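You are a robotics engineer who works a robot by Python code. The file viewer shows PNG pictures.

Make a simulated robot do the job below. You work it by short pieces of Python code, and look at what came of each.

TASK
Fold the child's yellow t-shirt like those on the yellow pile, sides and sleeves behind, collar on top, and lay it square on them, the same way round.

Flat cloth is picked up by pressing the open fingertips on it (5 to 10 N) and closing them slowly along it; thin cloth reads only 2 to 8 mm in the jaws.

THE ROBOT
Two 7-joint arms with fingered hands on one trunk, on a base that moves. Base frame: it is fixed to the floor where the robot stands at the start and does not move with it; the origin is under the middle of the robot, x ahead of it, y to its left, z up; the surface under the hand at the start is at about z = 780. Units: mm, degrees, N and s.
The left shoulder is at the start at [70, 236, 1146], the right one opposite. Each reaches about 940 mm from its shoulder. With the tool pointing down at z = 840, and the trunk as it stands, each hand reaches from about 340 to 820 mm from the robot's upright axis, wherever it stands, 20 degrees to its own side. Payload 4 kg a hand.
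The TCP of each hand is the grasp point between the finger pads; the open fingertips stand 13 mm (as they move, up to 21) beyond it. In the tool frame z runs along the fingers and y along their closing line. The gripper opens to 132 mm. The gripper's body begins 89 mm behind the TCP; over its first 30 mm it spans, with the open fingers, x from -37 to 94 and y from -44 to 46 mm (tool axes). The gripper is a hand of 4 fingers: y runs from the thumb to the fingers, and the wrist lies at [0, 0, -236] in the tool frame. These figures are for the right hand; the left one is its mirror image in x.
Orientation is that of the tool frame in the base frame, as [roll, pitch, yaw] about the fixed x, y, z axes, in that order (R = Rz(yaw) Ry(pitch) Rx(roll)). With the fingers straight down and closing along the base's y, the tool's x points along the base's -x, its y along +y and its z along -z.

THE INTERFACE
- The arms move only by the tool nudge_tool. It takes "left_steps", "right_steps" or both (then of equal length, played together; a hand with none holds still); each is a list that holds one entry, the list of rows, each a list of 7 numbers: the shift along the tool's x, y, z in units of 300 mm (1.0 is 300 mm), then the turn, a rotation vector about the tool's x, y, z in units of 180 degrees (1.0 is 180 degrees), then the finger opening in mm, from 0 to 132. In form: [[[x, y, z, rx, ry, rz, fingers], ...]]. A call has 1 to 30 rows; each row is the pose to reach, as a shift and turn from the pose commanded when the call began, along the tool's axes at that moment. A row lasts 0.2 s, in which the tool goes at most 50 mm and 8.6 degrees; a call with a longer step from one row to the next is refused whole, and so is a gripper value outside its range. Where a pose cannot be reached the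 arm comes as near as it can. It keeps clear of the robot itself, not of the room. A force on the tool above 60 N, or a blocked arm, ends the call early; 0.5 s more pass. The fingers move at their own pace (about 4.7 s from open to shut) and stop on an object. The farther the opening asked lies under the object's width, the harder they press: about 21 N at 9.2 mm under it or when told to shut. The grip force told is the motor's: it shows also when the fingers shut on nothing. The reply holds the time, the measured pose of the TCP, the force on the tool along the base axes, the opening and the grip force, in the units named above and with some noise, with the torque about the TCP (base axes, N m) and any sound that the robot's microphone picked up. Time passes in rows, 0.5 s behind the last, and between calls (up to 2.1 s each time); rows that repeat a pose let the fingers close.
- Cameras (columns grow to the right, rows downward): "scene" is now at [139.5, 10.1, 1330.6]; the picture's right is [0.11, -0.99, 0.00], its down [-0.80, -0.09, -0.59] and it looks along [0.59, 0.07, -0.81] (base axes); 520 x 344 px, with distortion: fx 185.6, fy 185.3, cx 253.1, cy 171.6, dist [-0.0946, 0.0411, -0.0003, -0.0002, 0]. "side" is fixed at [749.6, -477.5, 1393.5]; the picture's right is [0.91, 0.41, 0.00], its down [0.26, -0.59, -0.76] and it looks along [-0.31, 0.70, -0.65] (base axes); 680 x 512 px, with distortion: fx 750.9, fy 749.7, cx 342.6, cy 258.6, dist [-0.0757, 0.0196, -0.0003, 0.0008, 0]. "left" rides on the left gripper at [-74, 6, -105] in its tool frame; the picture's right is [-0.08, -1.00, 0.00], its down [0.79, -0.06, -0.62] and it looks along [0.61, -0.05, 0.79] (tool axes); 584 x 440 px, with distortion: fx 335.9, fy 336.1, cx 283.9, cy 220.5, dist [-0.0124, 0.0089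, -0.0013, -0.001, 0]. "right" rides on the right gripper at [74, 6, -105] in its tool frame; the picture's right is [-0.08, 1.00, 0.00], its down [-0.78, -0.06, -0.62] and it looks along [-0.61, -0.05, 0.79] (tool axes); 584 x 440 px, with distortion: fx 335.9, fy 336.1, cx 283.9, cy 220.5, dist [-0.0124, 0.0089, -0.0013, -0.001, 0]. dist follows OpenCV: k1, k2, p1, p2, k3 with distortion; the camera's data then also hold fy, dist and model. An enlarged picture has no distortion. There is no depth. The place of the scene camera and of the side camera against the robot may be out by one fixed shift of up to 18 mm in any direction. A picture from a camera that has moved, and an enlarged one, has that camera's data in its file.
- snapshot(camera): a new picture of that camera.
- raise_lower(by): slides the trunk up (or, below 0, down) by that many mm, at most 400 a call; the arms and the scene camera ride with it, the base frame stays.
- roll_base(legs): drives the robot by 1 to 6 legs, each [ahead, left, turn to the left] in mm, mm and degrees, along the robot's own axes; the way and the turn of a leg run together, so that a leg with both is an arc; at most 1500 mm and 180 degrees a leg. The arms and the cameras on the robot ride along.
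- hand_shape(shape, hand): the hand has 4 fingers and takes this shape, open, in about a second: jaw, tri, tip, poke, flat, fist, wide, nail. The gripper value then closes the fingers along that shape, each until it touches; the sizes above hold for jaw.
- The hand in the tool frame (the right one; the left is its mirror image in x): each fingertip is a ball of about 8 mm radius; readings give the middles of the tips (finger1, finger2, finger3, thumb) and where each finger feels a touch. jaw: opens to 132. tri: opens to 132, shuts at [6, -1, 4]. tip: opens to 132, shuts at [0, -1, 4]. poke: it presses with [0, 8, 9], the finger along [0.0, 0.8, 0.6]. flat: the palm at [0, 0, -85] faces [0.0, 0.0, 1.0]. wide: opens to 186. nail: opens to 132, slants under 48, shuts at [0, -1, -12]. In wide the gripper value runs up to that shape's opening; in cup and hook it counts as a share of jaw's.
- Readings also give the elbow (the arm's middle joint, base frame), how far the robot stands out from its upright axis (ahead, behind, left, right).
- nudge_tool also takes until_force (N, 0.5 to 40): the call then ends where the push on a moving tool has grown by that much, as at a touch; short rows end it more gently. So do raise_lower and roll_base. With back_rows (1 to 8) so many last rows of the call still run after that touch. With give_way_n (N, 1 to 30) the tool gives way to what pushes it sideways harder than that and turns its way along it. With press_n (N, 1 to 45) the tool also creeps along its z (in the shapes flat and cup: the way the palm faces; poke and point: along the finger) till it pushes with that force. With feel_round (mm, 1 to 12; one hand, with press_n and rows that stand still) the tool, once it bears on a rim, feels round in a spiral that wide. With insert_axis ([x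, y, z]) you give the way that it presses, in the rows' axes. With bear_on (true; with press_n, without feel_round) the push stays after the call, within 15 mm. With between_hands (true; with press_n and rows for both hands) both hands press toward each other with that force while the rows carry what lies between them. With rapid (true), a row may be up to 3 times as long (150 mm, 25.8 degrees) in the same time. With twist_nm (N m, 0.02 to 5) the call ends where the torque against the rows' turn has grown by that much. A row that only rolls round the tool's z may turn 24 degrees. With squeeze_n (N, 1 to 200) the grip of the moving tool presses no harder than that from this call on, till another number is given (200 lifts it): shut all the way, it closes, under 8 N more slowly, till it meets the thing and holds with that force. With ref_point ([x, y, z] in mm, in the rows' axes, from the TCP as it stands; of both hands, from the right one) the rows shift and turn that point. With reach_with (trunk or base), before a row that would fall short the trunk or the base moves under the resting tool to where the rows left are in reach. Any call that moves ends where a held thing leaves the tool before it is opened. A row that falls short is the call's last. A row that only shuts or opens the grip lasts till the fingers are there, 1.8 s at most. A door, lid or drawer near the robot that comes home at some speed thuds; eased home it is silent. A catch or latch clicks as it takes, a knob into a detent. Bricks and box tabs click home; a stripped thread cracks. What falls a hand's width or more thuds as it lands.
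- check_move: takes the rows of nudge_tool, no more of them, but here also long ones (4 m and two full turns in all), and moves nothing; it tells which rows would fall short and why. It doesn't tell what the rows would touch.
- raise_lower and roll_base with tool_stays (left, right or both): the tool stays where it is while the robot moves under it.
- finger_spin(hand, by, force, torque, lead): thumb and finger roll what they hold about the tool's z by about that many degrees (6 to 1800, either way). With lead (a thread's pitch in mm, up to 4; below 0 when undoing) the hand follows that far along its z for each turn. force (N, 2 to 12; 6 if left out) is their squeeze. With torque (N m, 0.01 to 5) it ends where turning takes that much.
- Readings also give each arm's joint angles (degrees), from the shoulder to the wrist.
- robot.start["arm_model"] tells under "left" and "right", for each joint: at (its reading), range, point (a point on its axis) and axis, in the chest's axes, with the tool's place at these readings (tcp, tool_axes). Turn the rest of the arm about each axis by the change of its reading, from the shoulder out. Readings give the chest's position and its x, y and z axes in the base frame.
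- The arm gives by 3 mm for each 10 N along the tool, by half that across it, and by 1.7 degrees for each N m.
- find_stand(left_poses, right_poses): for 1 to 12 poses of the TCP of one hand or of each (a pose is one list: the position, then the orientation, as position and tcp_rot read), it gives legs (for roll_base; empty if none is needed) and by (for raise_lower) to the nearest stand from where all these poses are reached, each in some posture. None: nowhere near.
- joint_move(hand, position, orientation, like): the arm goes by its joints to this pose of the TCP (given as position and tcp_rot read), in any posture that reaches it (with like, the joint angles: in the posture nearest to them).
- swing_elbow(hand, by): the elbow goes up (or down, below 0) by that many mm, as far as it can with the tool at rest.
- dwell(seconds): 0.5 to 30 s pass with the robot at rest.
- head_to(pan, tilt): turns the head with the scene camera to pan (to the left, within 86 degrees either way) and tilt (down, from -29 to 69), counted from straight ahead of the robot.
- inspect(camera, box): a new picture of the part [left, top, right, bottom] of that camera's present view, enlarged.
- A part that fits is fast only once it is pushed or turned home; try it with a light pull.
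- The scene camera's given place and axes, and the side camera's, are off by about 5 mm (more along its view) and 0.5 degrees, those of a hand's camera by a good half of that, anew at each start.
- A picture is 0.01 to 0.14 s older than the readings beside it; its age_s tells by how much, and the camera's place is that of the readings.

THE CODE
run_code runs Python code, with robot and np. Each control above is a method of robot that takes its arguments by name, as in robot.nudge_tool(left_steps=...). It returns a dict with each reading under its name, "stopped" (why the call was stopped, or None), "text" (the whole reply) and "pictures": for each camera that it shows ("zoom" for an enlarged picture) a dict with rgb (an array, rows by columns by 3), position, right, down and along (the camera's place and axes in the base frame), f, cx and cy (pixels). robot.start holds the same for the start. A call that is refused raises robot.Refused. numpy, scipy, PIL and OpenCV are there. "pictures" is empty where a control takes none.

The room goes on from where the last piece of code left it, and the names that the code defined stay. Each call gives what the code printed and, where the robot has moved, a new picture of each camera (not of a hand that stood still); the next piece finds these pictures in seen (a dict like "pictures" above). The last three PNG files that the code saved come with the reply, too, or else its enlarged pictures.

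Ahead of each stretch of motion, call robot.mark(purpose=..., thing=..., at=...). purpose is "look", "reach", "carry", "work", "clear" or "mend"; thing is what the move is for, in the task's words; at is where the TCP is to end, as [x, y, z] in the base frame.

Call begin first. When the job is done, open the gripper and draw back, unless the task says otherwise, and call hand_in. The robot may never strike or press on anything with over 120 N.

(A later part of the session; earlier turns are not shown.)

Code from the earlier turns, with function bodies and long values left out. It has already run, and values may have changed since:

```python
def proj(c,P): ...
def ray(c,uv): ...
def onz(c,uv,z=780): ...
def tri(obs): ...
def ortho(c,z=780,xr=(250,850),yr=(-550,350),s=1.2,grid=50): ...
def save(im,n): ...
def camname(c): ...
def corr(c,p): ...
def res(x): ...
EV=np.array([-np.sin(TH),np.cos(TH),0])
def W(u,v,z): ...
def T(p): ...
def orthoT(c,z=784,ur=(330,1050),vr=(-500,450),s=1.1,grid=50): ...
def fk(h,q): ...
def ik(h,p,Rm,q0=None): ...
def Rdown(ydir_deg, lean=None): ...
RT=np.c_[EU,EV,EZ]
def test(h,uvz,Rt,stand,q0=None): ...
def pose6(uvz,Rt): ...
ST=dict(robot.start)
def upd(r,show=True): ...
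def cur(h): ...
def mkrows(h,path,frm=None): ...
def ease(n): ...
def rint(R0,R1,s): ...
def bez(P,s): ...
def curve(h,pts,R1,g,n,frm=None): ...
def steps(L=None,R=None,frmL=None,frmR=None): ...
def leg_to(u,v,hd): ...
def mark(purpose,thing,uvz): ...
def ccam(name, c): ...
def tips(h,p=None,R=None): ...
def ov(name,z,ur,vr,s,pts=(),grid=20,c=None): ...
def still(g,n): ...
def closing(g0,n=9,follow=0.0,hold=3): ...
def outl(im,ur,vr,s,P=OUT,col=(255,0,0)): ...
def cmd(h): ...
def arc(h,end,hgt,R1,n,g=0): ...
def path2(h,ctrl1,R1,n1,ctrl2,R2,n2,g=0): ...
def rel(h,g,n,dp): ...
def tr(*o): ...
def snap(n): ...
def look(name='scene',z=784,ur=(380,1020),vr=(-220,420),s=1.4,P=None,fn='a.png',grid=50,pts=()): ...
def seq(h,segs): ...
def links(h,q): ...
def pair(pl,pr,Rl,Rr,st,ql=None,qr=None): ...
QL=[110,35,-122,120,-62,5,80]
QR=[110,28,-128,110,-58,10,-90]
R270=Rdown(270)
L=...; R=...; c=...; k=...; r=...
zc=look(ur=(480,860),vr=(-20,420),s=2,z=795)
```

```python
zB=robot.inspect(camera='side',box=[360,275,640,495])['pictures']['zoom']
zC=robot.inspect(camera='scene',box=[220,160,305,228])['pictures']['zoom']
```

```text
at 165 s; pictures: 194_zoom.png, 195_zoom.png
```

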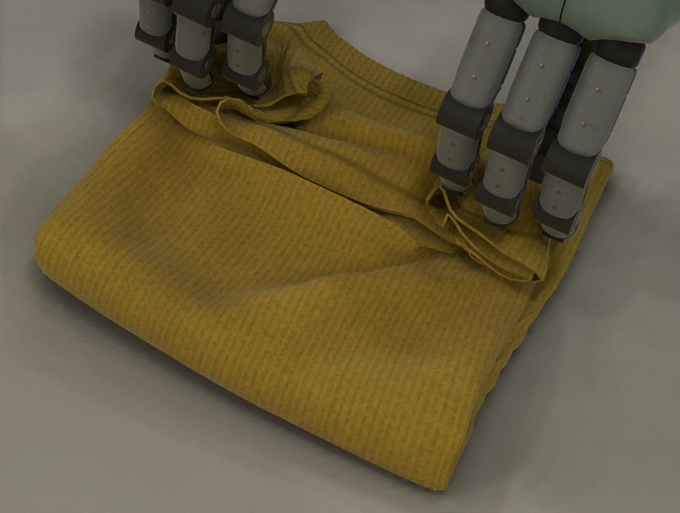

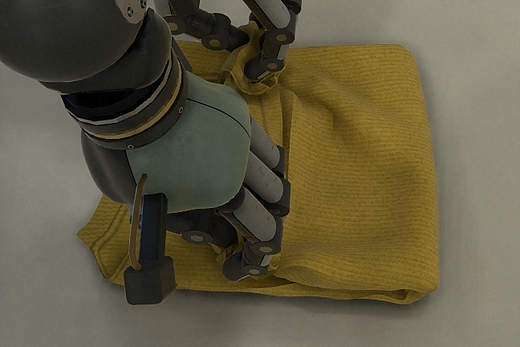

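```python
Rl=Rdown(270,[10,0,0])
def st_(h,u0,u1):
    return seq(h,[([(u0,238,846),(u1,226,850),(u1,226,823)],Rl,80,15),([(u1,300,822),(u1,366,818)],Rl,80,10),([(u1,370,850),(u1,350,885)],Rdown(270,[5,0,0]),70,5)])
L=st_('left',572,579); R=st_('right',719,714)
k=steps(L,R); c=robot.check_move(**k); print(c['text'])
if 'every row is in reach' in c['text']:
    mark('clear',"yellow t-shirt's hem: let go and smooth",(579,350,885))
    r=upd(robot.nudge_tool(**k))
    zc=look(ur=(480,860),vr=(-20,420),s=2,z=800)
    zB=robot.inspect(camera='side',box=[360,265,640,495])['pictures']['zoom']; save(zB['rgb'],'b.png')
```

```text
every row is in reach
left fingertips at the last pose, as now bent (base frame): [[614.0, 231.0, 881.0], [634.0, 218.0, 878.0], [659.0, 224.0, 883.0], [638.0, 233.0, 884.0]]
right fingertips at the last pose, as now bent (base frame): [[790.0, 193.0, 881.0], [766.0, 190.0, 878.0], [745.0, 202.0, 881.0], [770.0, 210.0, 884.0]]
t 173.4 stopped: None
  left uvz [579.7 350.  884.6] rot [-174.9, 0.3, -11.4] F [-0.1, -0.1, 0.0] w 69.7 gf 0.1
  right uvz [714.2 350.4 885.1] rot [-175.1, 0.1, -11.3] F [0.3, -0.2, 0.1] w 69.7 gf 0.2
at 173 s; pictures: scene, right, left, side, a.png, b.png
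```

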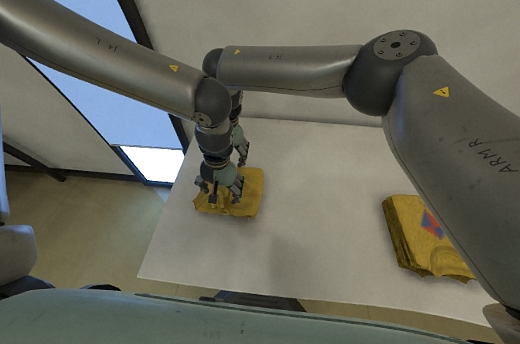

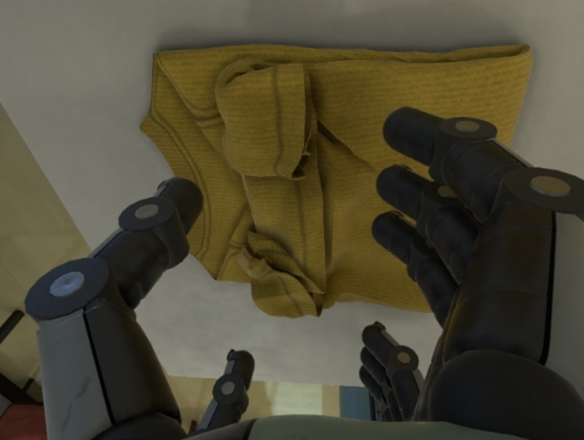

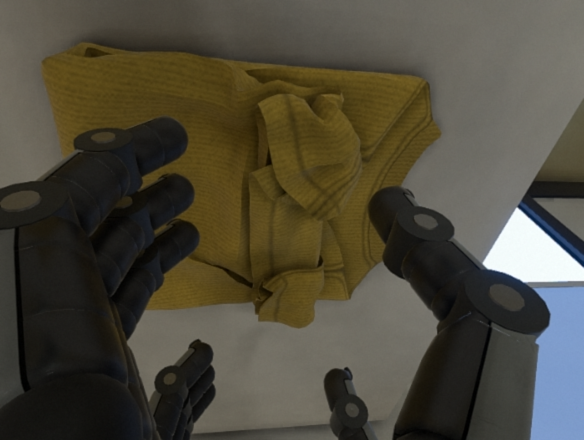

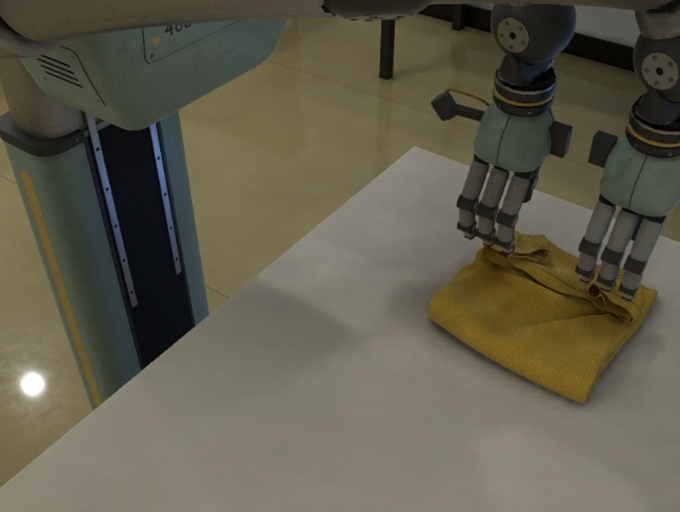

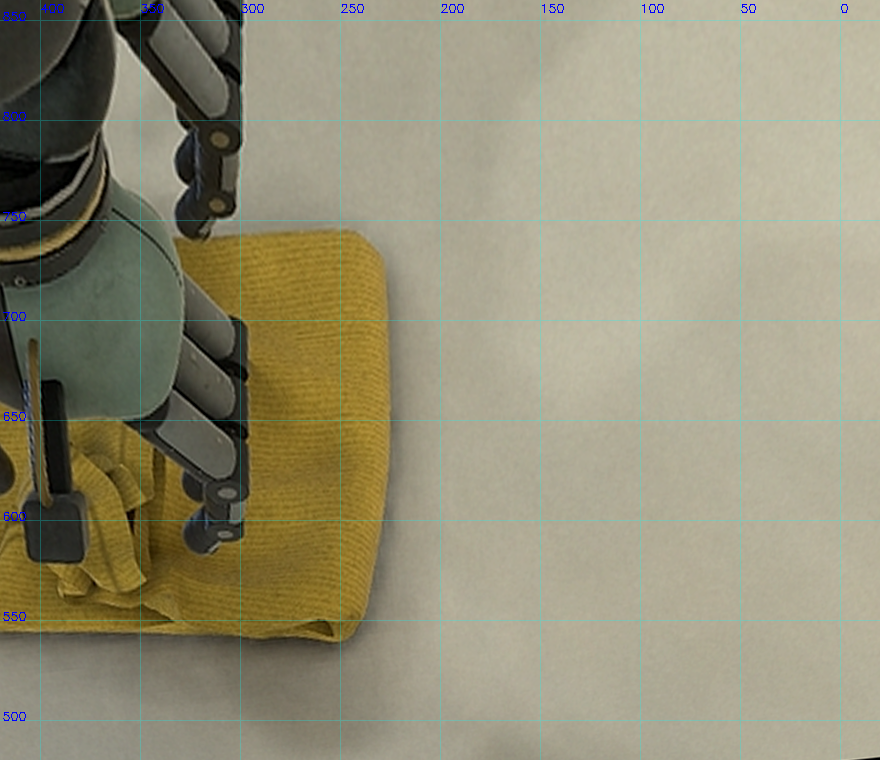

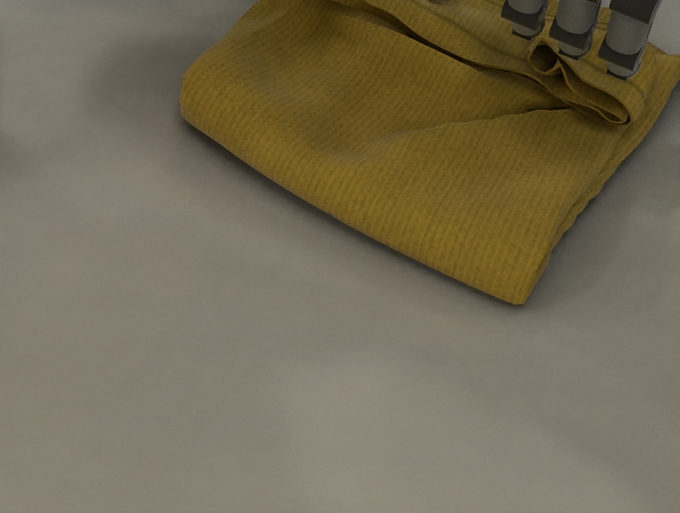

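```python
QL2=[110,35,-122,120,-62,5,0]; QR2=[110,28,-128,110,-58,10,0]
for st in [(60,-302,0,1250),(60,-302,0,1320),(90,-302,0,1320),(90,-302,0,1380)]:
    out=[]
    for u,z,ln in [(420,1110,0),(440,1060,0),(540,980,10),(635,865,20),(635,865,28),(700,870,0)]:
        R_=Rdown(180,[0,ln,0]); ql,qr,el,er,d=pair((u,-231,z),(u,-373,z),R_,R_,st,QL2,QR2); out.append('(%d,%d,%d)'%(el,er,d))
    print(st,*out)
for tz in (1250,1320,1380):
    out=[]
    for a in (0,30,60,90):
        c_=np.array([641-(641-560)*a/90,243-40*a/90,1110]); d_=71*np.array([np.cos(np.radians(-a)),np.sin(np.radians(-a)),0])
        R_=Rdown(270-a); ql,qr,el,er,d=pair(c_-d_,c_+d_,R_,R_,(170,202,0,tz),QL,QR); out.append('(%d,%d,%d)'%(el,er,d))
    print(tz,*out)
Rg=Rdown(270,[7,0,0])
L=curve('left',[(572,260,890),(570,243,870),(570,243,840)],Rg,42,9); R=curve('right',[(713,260,890),(712,241,870),(712,241,840)],Rg,42,9)
k=steps(L,R); c=robot.check_move(**k); print(c['text'])
if 'every row is in reach' in c['text']:
    mark('reach',"folded yellow t-shirt: its folded end",(570,243,799))
    r=upd(robot.nudge_tool(**k))
    a=ov('left',794,(500,680),(170,370),2.5,tips('left'),c=snap('left')); b=ov('right',794,(620,800),(170,370),2.5,tips('right'),c=snap('right'))
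    save(np.hstack([a,b]),'b.png')
```

```text
(60, -302, 0, 1250) (0,0,41) (0,0,41) (0,0,41) (0,0,41) (19,19,56) (0,0,41)
(60, -302, 0, 1320) (0,0,41) (0,0,41) (0,0,41) (0,0,41) (27,27,61) (0,0,41)
(90, -302, 0, 1320) (0,0,41) (0,0,41) (0,0,41) (0,0,41) (8,8,48) (0,0,41)
(90, -302, 0, 1380) (0,0,41) (0,0,41) (0,0,41) (0,0,41) (20,20,57) (0,0,41)
1250 (0,0,12) (0,0,42) (0,0,42) (0,0,41)
1320 (0,0,22) (0,0,42) (0,0,42) (0,0,41)
1380 (0,0,27) (0,0,42) (0,0,42) (0,0,41)
every row is in reach
left fingertips at the last pose, as now bent (base frame): [[576.0, 90.0, 830.0], [598.0, 85.0, 830.0], [621.0, 81.0, 830.0], [615.0, 170.0, 841.0]]
right fingertips at the last pose, as now bent (base frame): [[760.0, 50.0, 829.0], [737.0, 55.0, 829.0], [714.0, 59.0, 829.0], [754.0, 139.0, 841.0]]
t 176.1 stopped: None
  left uvz [570.  242.9 840.5] rot [-173.4, -0.2, -11.4] F [0.0, 0.0, -0.2] w 41.4 gf 0.1
  right uvz [711.9 240.4 840.1] rot [-173.1, -0.1, -11.4] F [0.3, 0.0, 0.2] w 42.1 gf 0.1
at 176 s; pictures: scene, right, left, side, b.png
```

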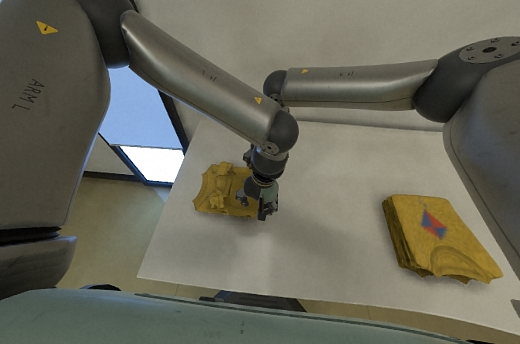

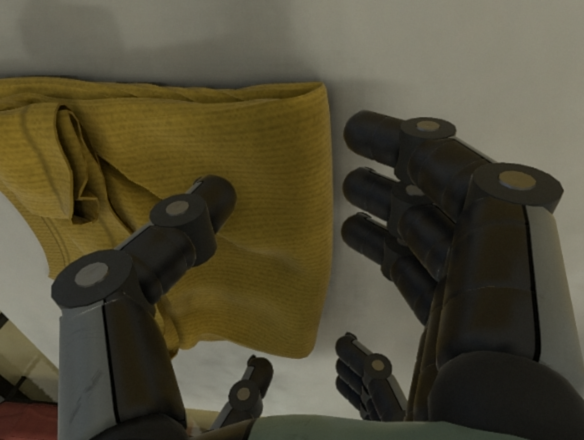

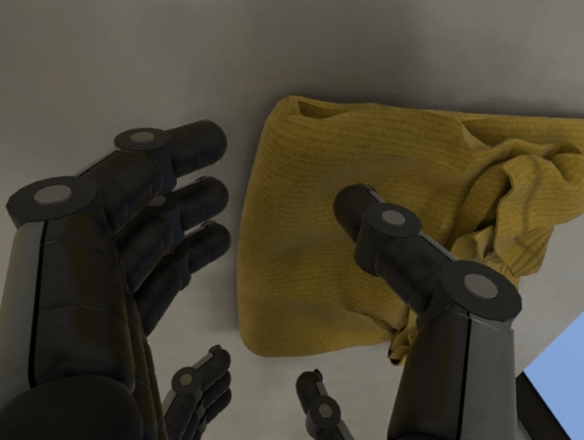

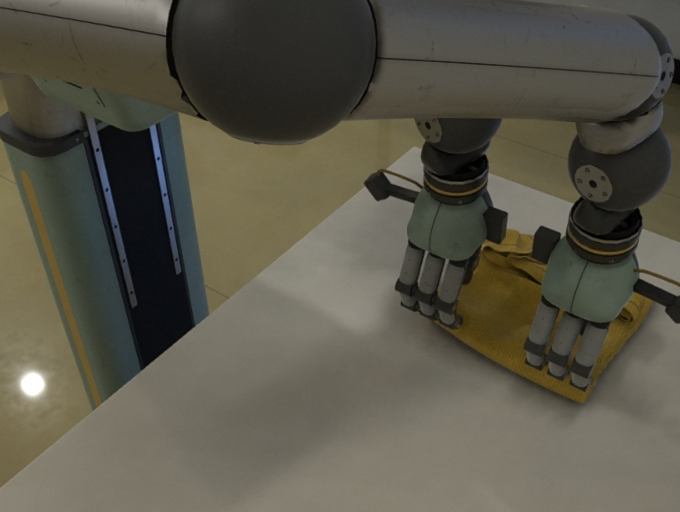

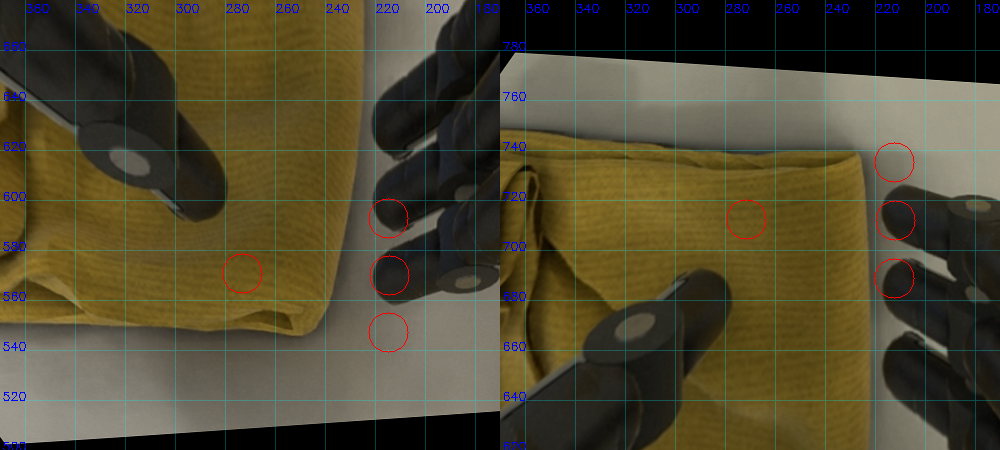

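```python
zc=look(ur=(500,800),vr=(190,510),s=3,z=787,grid=20)
```

```text
at 176 s; pictures: a.png
```

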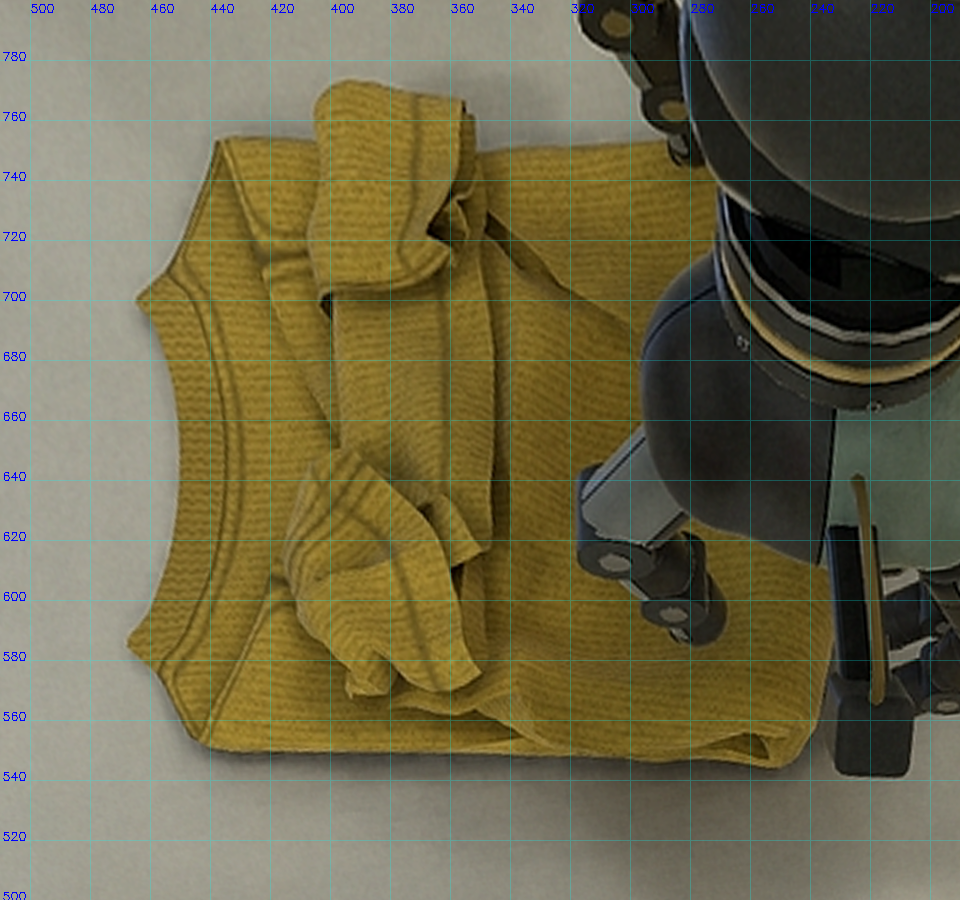

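```python
L=curve('left',[(573,250,825),(573,250,802)],Rg,42,5); R=curve('right',[(712,238,825),(712,238,800)],Rg,42,5)
r=upd(robot.nudge_tool(**steps(L,R)))
r=upd(robot.nudge_tool(left_steps=still(42,5),right_steps=still(42,5),press_n=4))
print(RT.T@np.array(ST['left_moment'])*1000,RT.T@np.array(ST['right_moment'])*1000)
save(np.hstack([snap('left')['rgb'],snap('right')['rgb']]),'b.png')
def cl(h,g0=42):
    p,R_=cur(h); gs=list(np.linspace(g0,0,10)[1:])+[0,0,0]
    return [(p+np.array([0,1,-0.13])*0.85*(g0-max(g,10))/2,R_,float(g)) for g in gs]
mark('work',"folded yellow t-shirt: grip the folded end",(573,264,797))
r=upd(robot.nudge_tool(**steps(cl('left'),cl('right')),press_n=4,squeeze_n=18)); print(r['left_fingertips'],r['right_fingertips'])
```

```text
t 177.6 stopped: None
  left uvz [573.  249.9 802. ] rot [-172.8, -0.2, -11.4] F [-0.2, 0.1, 0.2] w 41.4 gf 0.1
  right uvz [711.7 238.  799.4] rot [-173.1, -0.1, -11.3] F [0.2, -0.5, 0.6] w 42.1 gf 0.0
t 178.9 stopped: None
  left uvz [573.  250.3 798. ] rot [-172.8, -0.2, -11.4] F [0.0, -0.6, 2.5] w 43.0 gf 0.0
  right uvz [712.2 238.1 796.4] rot [-173.0, -0.1, -11.3] F [0.3, -0.2, 1.3] w 43.7 gf 0.1
[ 25.5 -25.5 -10. ] [62.8 43.1 10. ]
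t 182.2 stopped: None
  left uvz [573.4 263.8 796.5] rot [-172.9, -0.2, -11.3] F [-0.2, -0.7, 4.7] w 12.0 gf 18.0
  right uvz [711.5 252.6 795.9] rot [-172.8, -0.1, -11.2] F [0.2, 0.4, 4.0] w 9.9 gf 18.0
[[-23.5, 10.8, 2.5], [-0.7, 14.8, 4.8], [23.3, 9.8, 4.1], [-0.1, -7.5, 0.4]] [[23.1, 7.8, 3.1], [0.4, 11.9, 5.6], [-23.2, 7.9, 4.1], [0.3, -11.9, 2.1]]
at 182 s; pictures: scene, right, left, side, b.png
```

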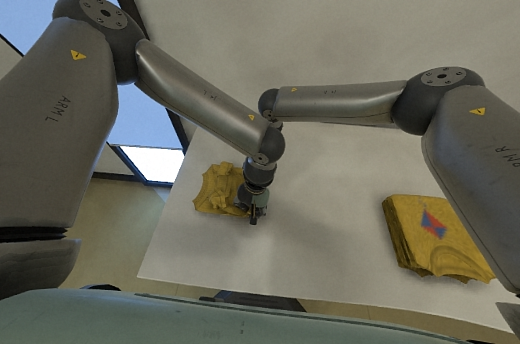

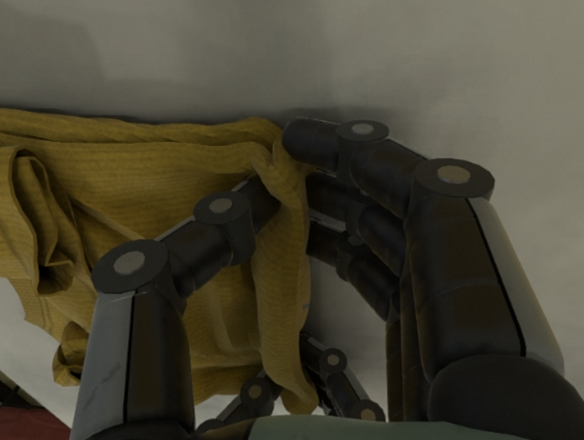

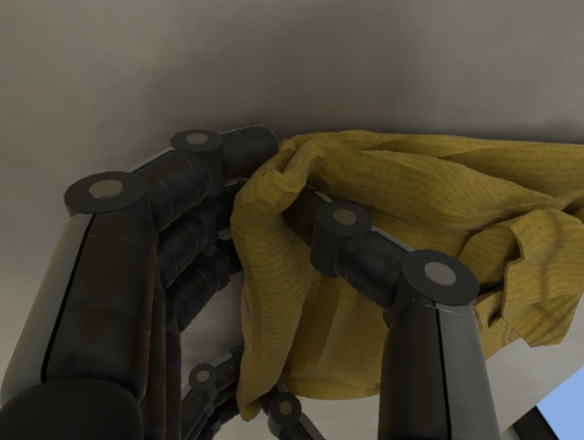

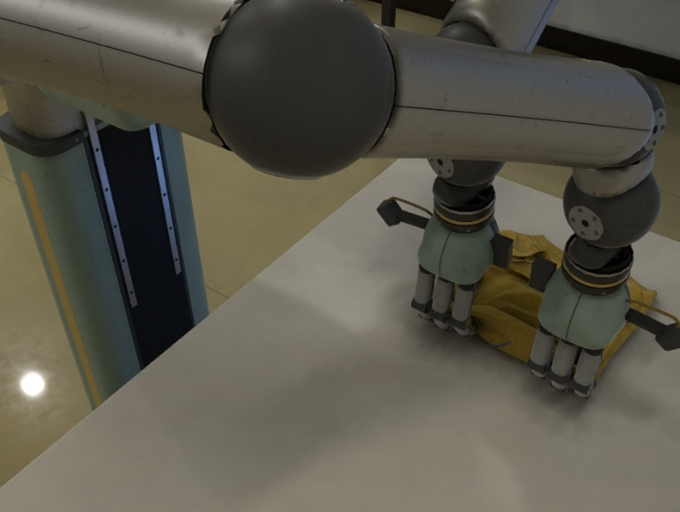

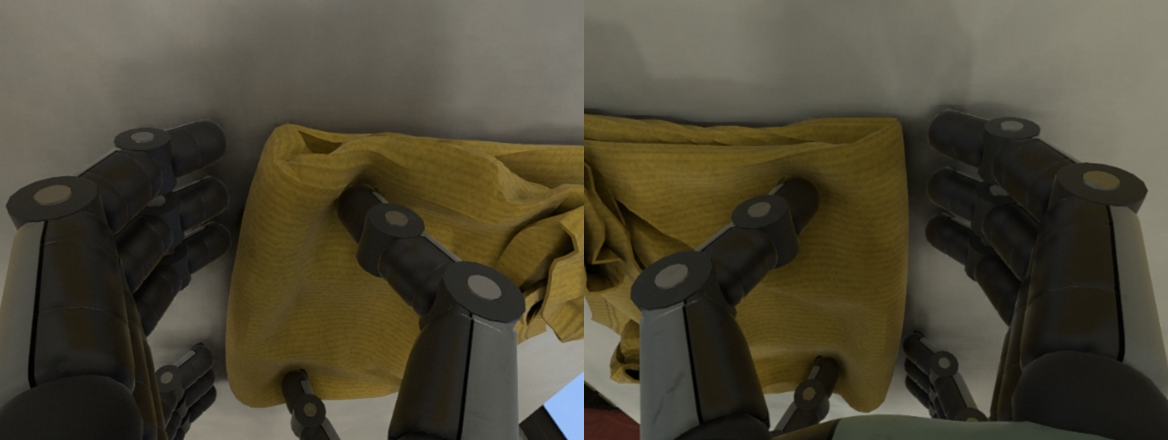

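```python
mark('carry',"folded yellow t-shirt: lift",(573,315,1095))
L=curve('left',[(573,266,860),(573,300,930),(573,315,965)],R270,0,14); R=curve('right',[(712,258,860),(712,298,930),(712,315,965)],R270,0,14)
k=steps(L,R,cmd('left'),cmd('right')); c=robot.check_move(**k); print(c['text'])
if 'every row is in reach' in c['text']:
    r=upd(robot.nudge_tool(**k))
    if not r['stopped']:
        r=upd(robot.raise_lower(by=130)); print(ST['chest position'])
robot.inspect(camera='side',box=[420,60,680,330]);
```

```text
every row is in reach
left fingertips at the last pose, as now bent (base frame): [[599.0, 190.0, 962.0], [621.0, 182.0, 960.0], [644.0, 182.0, 961.0], [625.0, 204.0, 965.0]]
right fingertips at the last pose, as now bent (base frame): [[782.0, 157.0, 961.0], [758.0, 157.0, 959.0], [737.0, 165.0, 961.0], [763.0, 181.0, 962.0]]
t 186.2 stopped: None
  left uvz [573.4 314.5 964.8] rot [-179.9, 0.1, -11.2] F [0.5, -0.2, -0.6] w 7.4 gf 17.8
  right uvz [713.8 314.6 964.3] rot [179.7, 0.2, -11.4] F [-0.5, -0.1, 0.0] w 9.4 gf 18.4
t 188.4 stopped: None
  left uvz [ 573.7  314.8 1094.7] rot [-179.9, 0.1, -11.2] F [0.2, 0.0, -0.7] w 7.4 gf 18.1
  right uvz [ 713.9  315.  1093.7] rot [179.7, 0.2, -11.4] F [-0.2, -0.3, 0.0] w 9.4 gf 17.4
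[212.8, 165.4, 1320.0]
at 189 s; pictures: scene, right, left, side, 218_zoom.png
```

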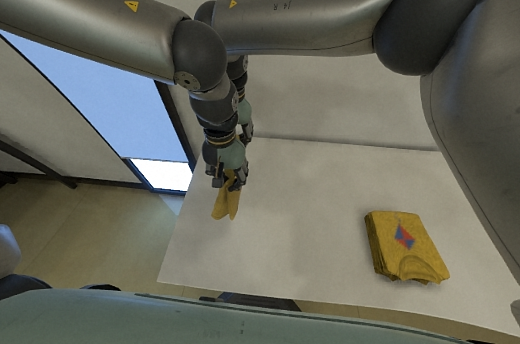

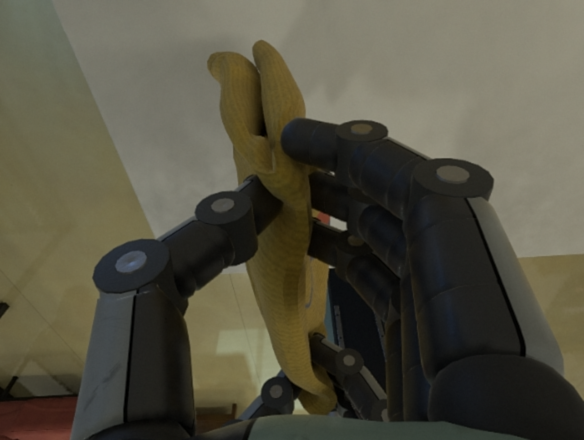

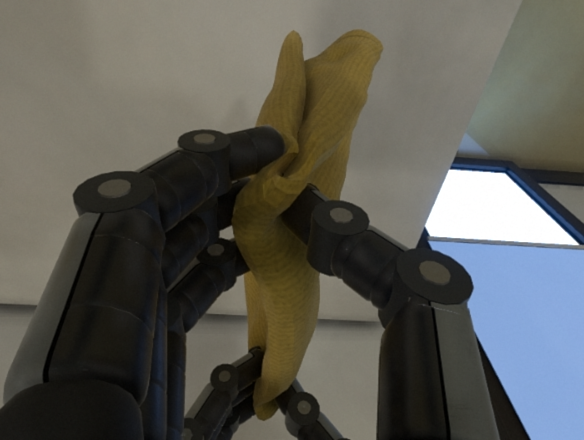

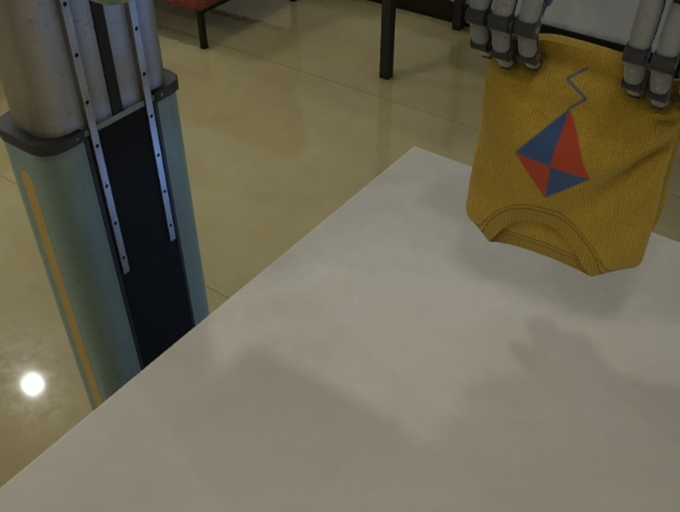

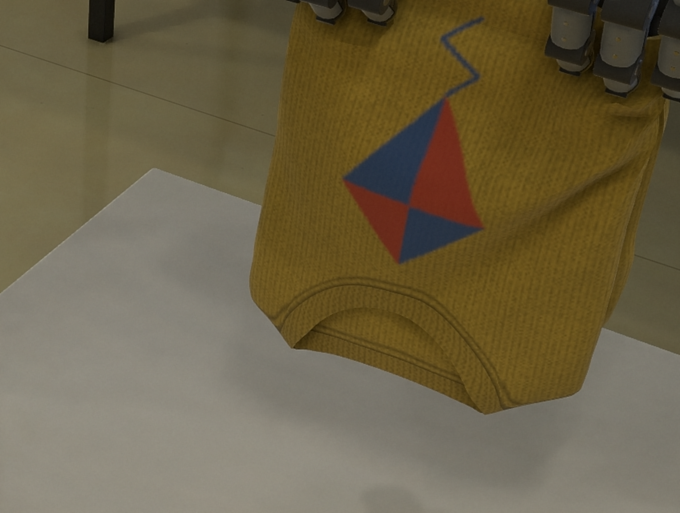

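```python
zA=robot.inspect(camera='left',box=[230,10,420,200])['pictures']['zoom']
zR=robot.inspect(camera='right',box=[170,20,340,190])['pictures']['zoom']
zC=robot.inspect(camera='scene',box=[190,165,265,230])['pictures']['zoom']
```

```text
at 190 s; pictures: 220_zoom.png, 221_zoom.png, 222_zoom.png
```

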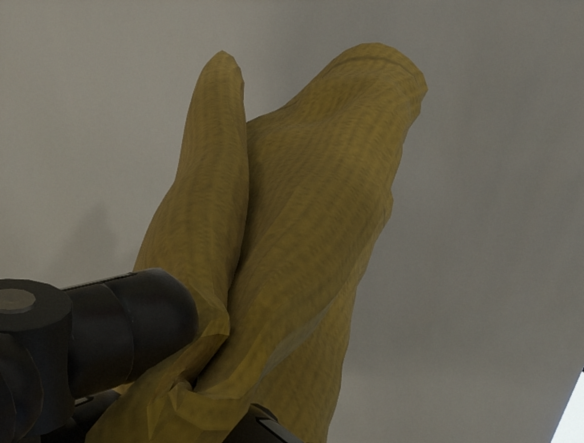

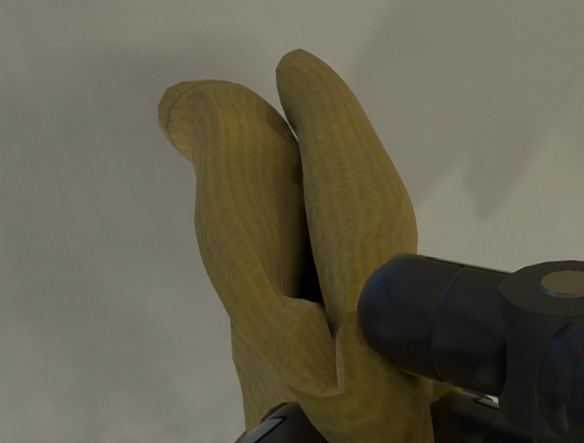

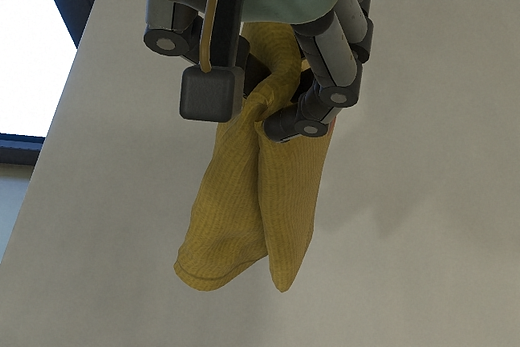

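```python
zB=robot.inspect(camera='side',box=[440,10,680,290])['pictures']['zoom']; cB=ccam('side',zB); cC=ccam('scene',zC); cA=ccam('left',zA); cR=ccam('right',zR)
sd=ccam('side',snap('side'))
def onv(c,uv,v):
    o,d=ray(c,uv); return T(o+d*(v-o@EV)/(d@EV))
for n,p in [('collarN',(489,240)),('collarF',(591,275)),('shN',(467,213)),('shF',(641,264)),('kite',(553,165)),('kite tip',(569,110)),('top',(590,42)),('topN',(490,62))]:
    print(n,onv(sd,p,305),onv(sd,p,315))
print('shN',tr((sd,(468,215)),(cC,(283,291)),(cA,(223,51))),'shF',tr((sd,(641,264)),(cR,(298,49))))
print('hemN',tr((cC,(200,289)),(cA,(375,43))),tr((cC,(175,268)),(cA,(426,85))))
```

```text
collarN [578.6 305.  876.5] [574.6 315.  868.1]
collarF [695.5 305.  884.9] [693.4 315.  876.6]
shN [548.1 305.  900.4] [543.7 315.  892.4]
shF [739.1 305.  921.6] [737.7 315.  914. ]
kite [631.9 305.  995.4] [628.8 315.  988.9]
kite tip [ 636.1  305.  1057.3] [ 633.1  315.  1051.9]
top [ 642.   305.  1125.6] [ 639.   315.  1121.2]
topN [ 551.6  305.  1081. ] [ 547.2  315.  1076. ]
shN (array([544.8, 322.1, 885.8]), [array([2.2, 0. ]), array([ 0.8, -1.7]), array([ -1.5, -11.1])]) shF (array([734.6, 334. , 899.6]), [array([-0.6, -0.3]), array([-0.3, -2.1])])
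hemN (array([542.5, 378.5, 876.9]), [array([ 1. , -0.1]), array([ 1.6, -0.1])]) (array([554.2, 398.8, 879.3]), [array([-0.5, -0.2]), array([-1., -0.])])
at 190 s; pictures: 223_zoom.png
```

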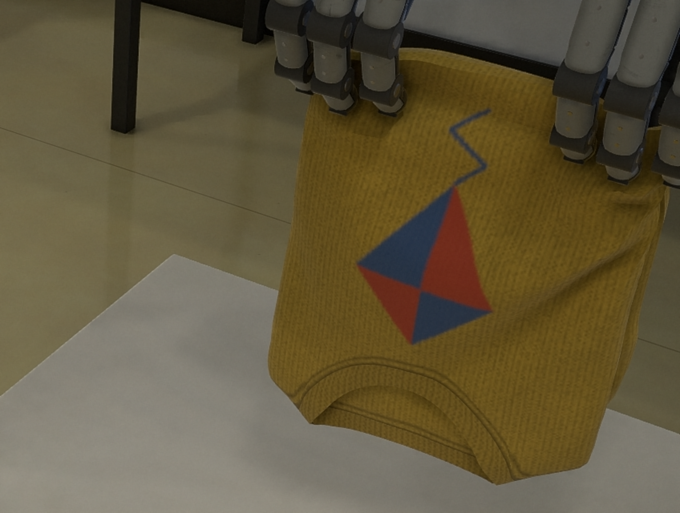

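```python
mark('carry',"folded yellow t-shirt: to the yellow pile",(312,-232,1096))
pl,Rl0=cur('left'); pr,Rr0=cur('right'); c0=(pl+pr)/2; c1=np.array([531,202,1096.]); L=[];R=[]
for s in ease(24):
    a=-90*s; d=70*np.array([np.cos(np.radians(a)),np.sin(np.radians(a)),0]); c_=c0+(c1-c0)*s
    L.append((c_-d,Rdown(270+a),0)); R.append((c_+d,Rdown(270+a),0))
k=steps(L,R); c=robot.check_move(**k); print(c['text'])
if 'every row is in reach' in c['text']:
    r=upd(robot.nudge_tool(**k))
    if not r['stopped']:
        r=upd(robot.roll_base(legs=[leg_to(-50,-302,0)])); print(T(list(ST['robot x, y, heading'][:2])+[0]),ST['robot x, y, heading'])
```

```text
every row is in reach
left fingertips at the last pose, as now bent (base frame): [[570.0, 187.0, 1093.0], [559.0, 166.0, 1091.0], [562.0, 142.0, 1092.0], [581.0, 161.0, 1095.0]]
right fingertips at the last pose, as now bent (base frame): [[535.0, 3.0, 1093.0], [534.0, 27.0, 1091.0], [542.0, 49.0, 1092.0], [557.0, 23.0, 1094.0]]
t 195.4 stopped: None
  left uvz [ 530.5  270.7 1095.9] rot [179.6, 0.3, -101.4] F [-0.3, -0.4, -0.5] w 4.2 gf 18.0
  right uvz [ 530.6  131.4 1095.5] rot [179.9, 0.2, -101.0] F [0.6, 0.6, -0.1] w 6.7 gf 18.1
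t 198.5 stopped: None
  left uvz [ 312.3 -235.9 1096.9] rot [180.0, 0.4, -101.5] F [-0.5, -0.9, -0.7] w 4.2 gf 18.3
  right uvz [ 312.1 -375.5 1095.9] rot [179.9, 0.4, -101.1] F [0.4, 0.2, 0.3] w 5.7 gf 18.1
[ -48.3 -298.6    0. ] [-105.9, -283.3, -11.2]
at 199 s; pictures: scene, right, left, side
```

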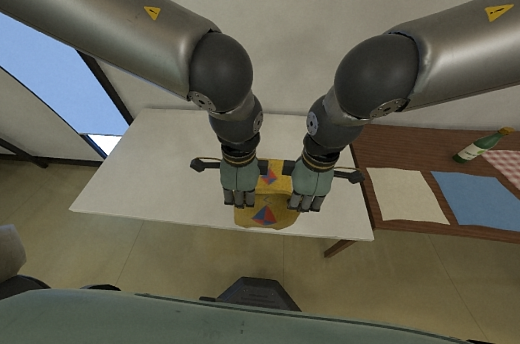

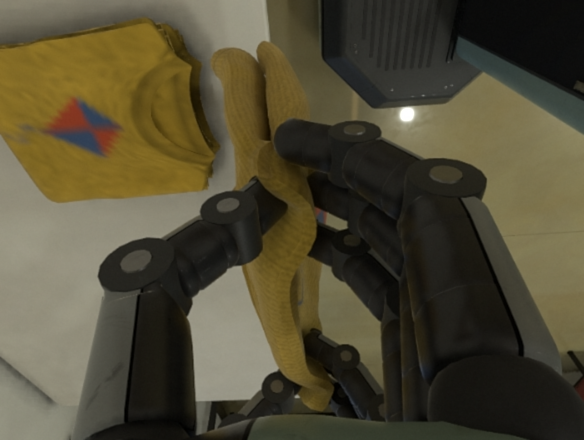

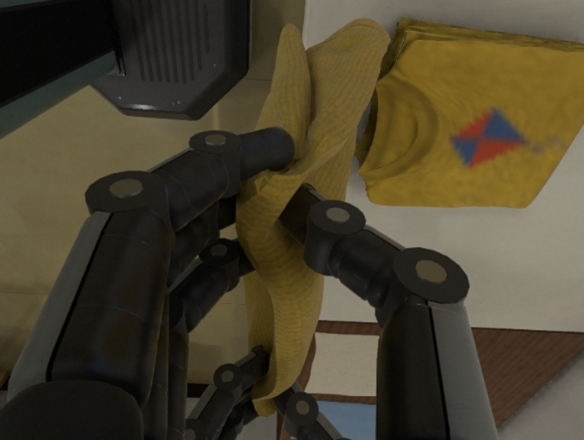

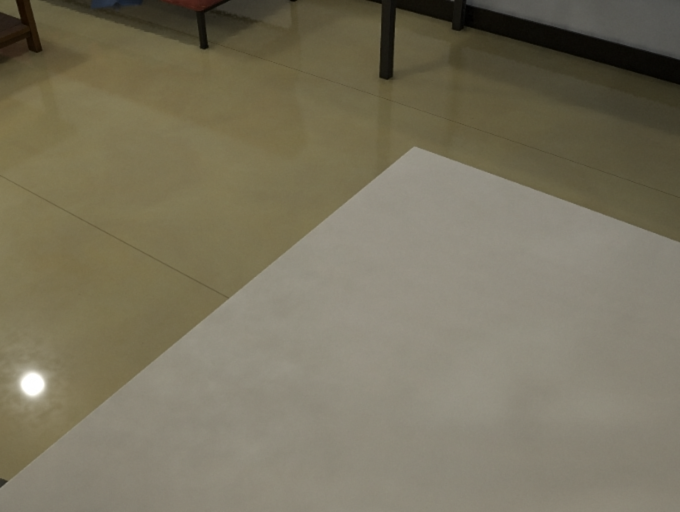

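```python
sl,sr=snap('left'),snap('right'); cL,cR=ccam('left',sl),ccam('right',sr)
def kite(c):
    im=c['rgb'].astype(float); R_,G,B=im[...,0],im[...,1],im[...,2]
    m=((B>R_*1.15)&(B>60))|((R_>G*2.0)&(R_>90)); return m
for c,box in((sl,(440,95,530,175)),(sr,(35,85,130,165))):
    m=kite(c); mm=np.zeros_like(m); mm[box[1]:box[3],box[0]:box[2]]=1; ys,xs=np.nonzero(m&mm); print(xs.mean(),ys.mean(),len(xs))
print(tr((cL,(486,139)),(cR,(86,127))),tr((cL,(450,140)),(cR,(122,128))),tr((cL,(493,108)),(cR,(79,96))) if 0 else '',tr((cL,(493,108)),(cR,(106,158))),tr((cL,(467,169)),(cR,(79,96))))
a=ov('left',838,(360,700),(-440,-160),2,c=sl); b=ov('right',838,(360,700),(-440,-160),2,c=sr); save(np.hstack([a,b]),'a.png')
print(ST['left_fingertips'],ST['right_fingertips'])
```

```text
485.24153498871334 141.38675696012038 1329
82.37355880092237 124.9554189085319 1301
(array([ 549.3, -305.2,  837.7]), [array([-3.6, -0.8]), array([-3.5,  1.1])]) (array([ 502.4, -305.2,  848.5]), [array([-3.4, -0.7]), array([-3.3,  1. ])])  (array([ 537.6, -268.1,  844.1]), [array([-3.2, -0.6]), array([-2.7,  1. ])]) (array([ 538.4, -341.5,  843.8]), [array([-4.1, -1.1]), array([-4.6,  1.3])])
[[-23.4, 5.1, 3.4], [-0.4, 14.8, 7.3], [22.7, 5.7, 2.6], [-0.6, -5.0, 0.6]] [[22.8, 3.9, 1.5], [0.9, 13.9, 6.1], [-22.8, 6.8, 4.5], [-0.2, -9.3, 1.3]]
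at 201 s; pictures: a.png
```

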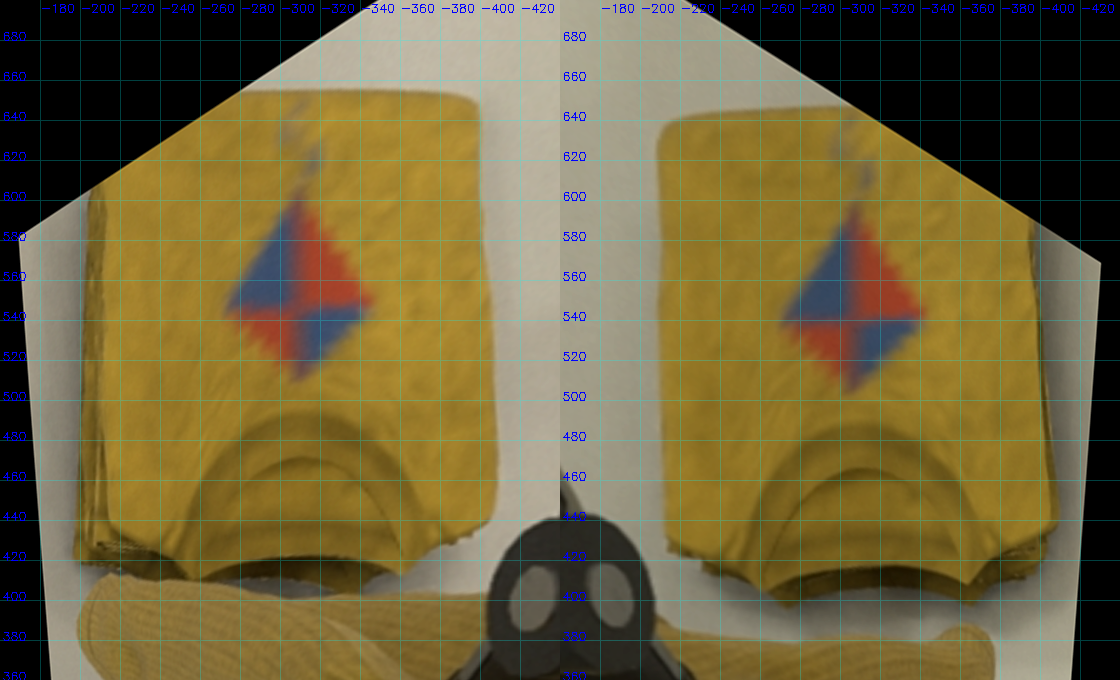

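```python
mark('carry',"folded yellow t-shirt: onto the yellow pile",(632,-238,868))
L=curve('left',[(308,-238.5,1034)],Rdown(180),0,7); R=curve('right',[(308,-378.5,1034)],Rdown(180),0,7)
k=steps(L,R); c=robot.check_move(**k); print(c['text'])
if 'every row is in reach' in c['text']:
    r=upd(robot.nudge_tool(**k))
    if not r['stopped']:
        r=upd(robot.roll_base(legs=[[148,0,0]])); print(T(list(ST['robot x, y, heading'][:2])+[0]),ST['robot x, y, heading'])
zA=robot.inspect(camera='left',box=[170,0,460,220])['pictures']['zoom']
zR=robot.inspect(camera='right',box=[120,0,410,220])['pictures']['zoom']
zC=robot.inspect(camera='scene',box=[210,175,330,265])['pictures']['zoom']
```

```text
every row is in reach
left fingertips at the last pose, as now bent (base frame): [[256.0, -267.0, 1031.0], [242.0, -288.0, 1027.0], [246.0, -312.0, 1031.0], [262.0, -292.0, 1033.0]]
right fingertips at the last pose, as now bent (base frame): [[220.0, -451.0, 1032.0], [215.0, -426.0, 1028.0], [227.0, -405.0, 1030.0], [238.0, -431.0, 1033.0]]
t 202.3 stopped: None
  left uvz [ 308.4 -235.1 1033.7] rot [179.9, -0.3, -101.4] F [-0.3, -0.5, -0.2] w 4.2 gf 17.4
  right uvz [ 309.1 -375.3 1033.9] rot [179.8, -0.3, -101.5] F [0.4, 0.7, 0.1] w 5.7 gf 17.9
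t 204.4 stopped: None
  left uvz [ 456.  -235.9 1032.8] rot [179.8, -0.3, -101.4] F [-0.4, -0.6, -0.4] w 4.2 gf 17.5
  right uvz [ 455.7 -375.9 1033.7] rot [179.9, -0.3, -101.5] F [0.1, 0.6, 0.1] w 5.7 gf 18.1
[  99.8 -299.7    0. ] [39.1, -313.4, -11.3]
at 205 s; pictures: scene, right, left, side, 234_zoom.png, 235_zoom.png, 236_zoom.png
```

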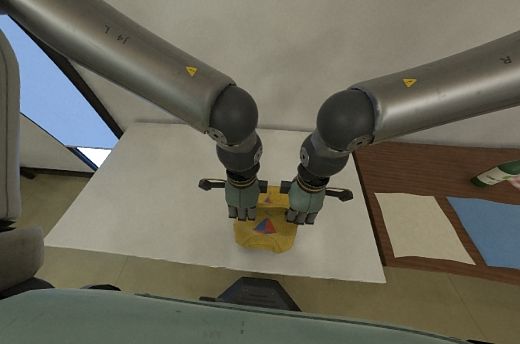

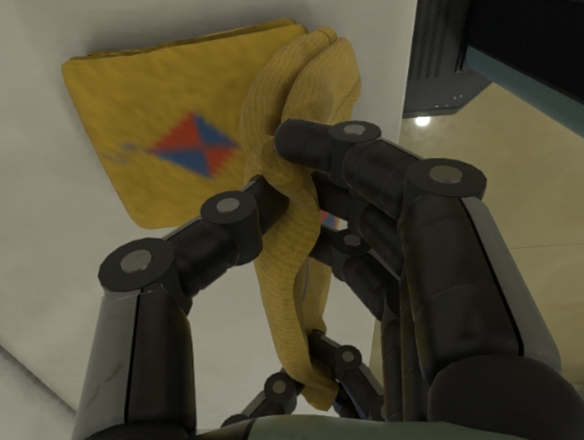

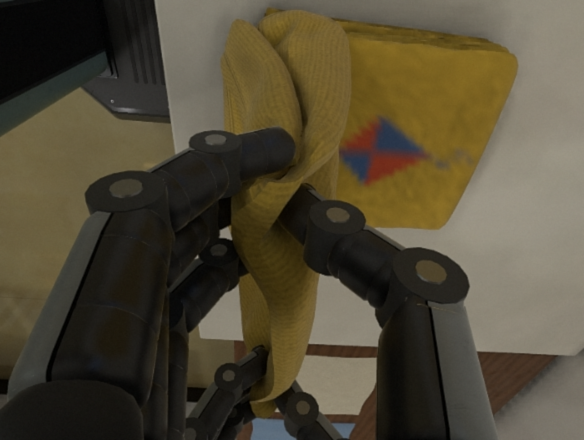

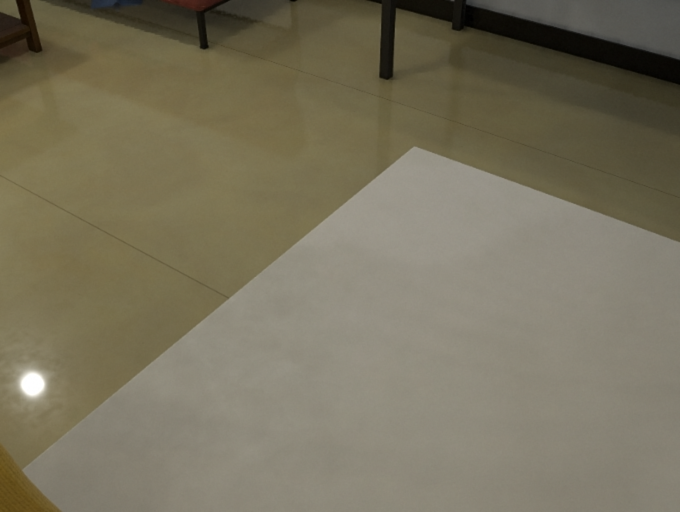

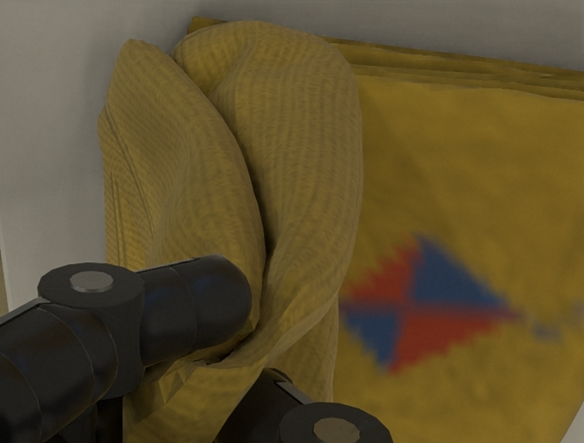

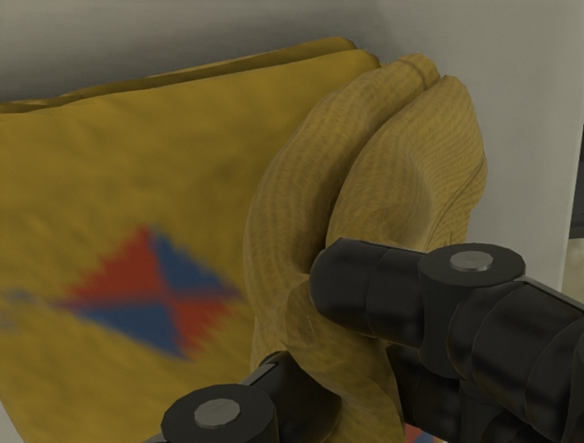

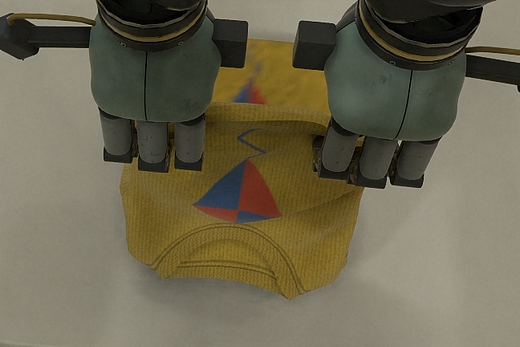

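```python
Rl=Rdown(180,[0,22,0])
L=curve('left',[(545,-238,965),(616,-238,872)],Rl,0,22); R=curve('right',[(545,-378,965),(616,-378,872)],Rl,0,22)
k=steps(L,R); c=robot.check_move(**k); print(c['text'])
if 'every row is in reach' in c['text']:
    r=upd(robot.nudge_tool(**k))
    zc=look(ur=(360,700),vr=(-460,-150),s=2.6,z=852,grid=20); save(zc['rgb'],'c.png')
```

```text
every row is in reach
left fingertips at the last pose, as now bent (base frame): [[556.0, -329.0, 872.0], [541.0, -350.0, 872.0], [546.0, -374.0, 872.0], [562.0, -354.0, 870.0]]
right fingertips at the last pose, as now bent (base frame): [[520.0, -513.0, 872.0], [514.0, -488.0, 872.0], [527.0, -467.0, 871.0], [537.0, -493.0, 869.0]]
t 210.3 stopped: None
  left uvz [ 615.3 -237.4  873. ] rot [158.3, -0.2, -101.4] F [-0.4, -1.0, 0.2] w 4.5 gf 17.7
  right uvz [ 615.7 -377.1  872.6] rot [158.1, -0.1, -101.2] F [0.0, 1.0, 0.3] w 5.5 gf 18.1
at 210 s; pictures: scene, right, left, side, a.png, c.png
```

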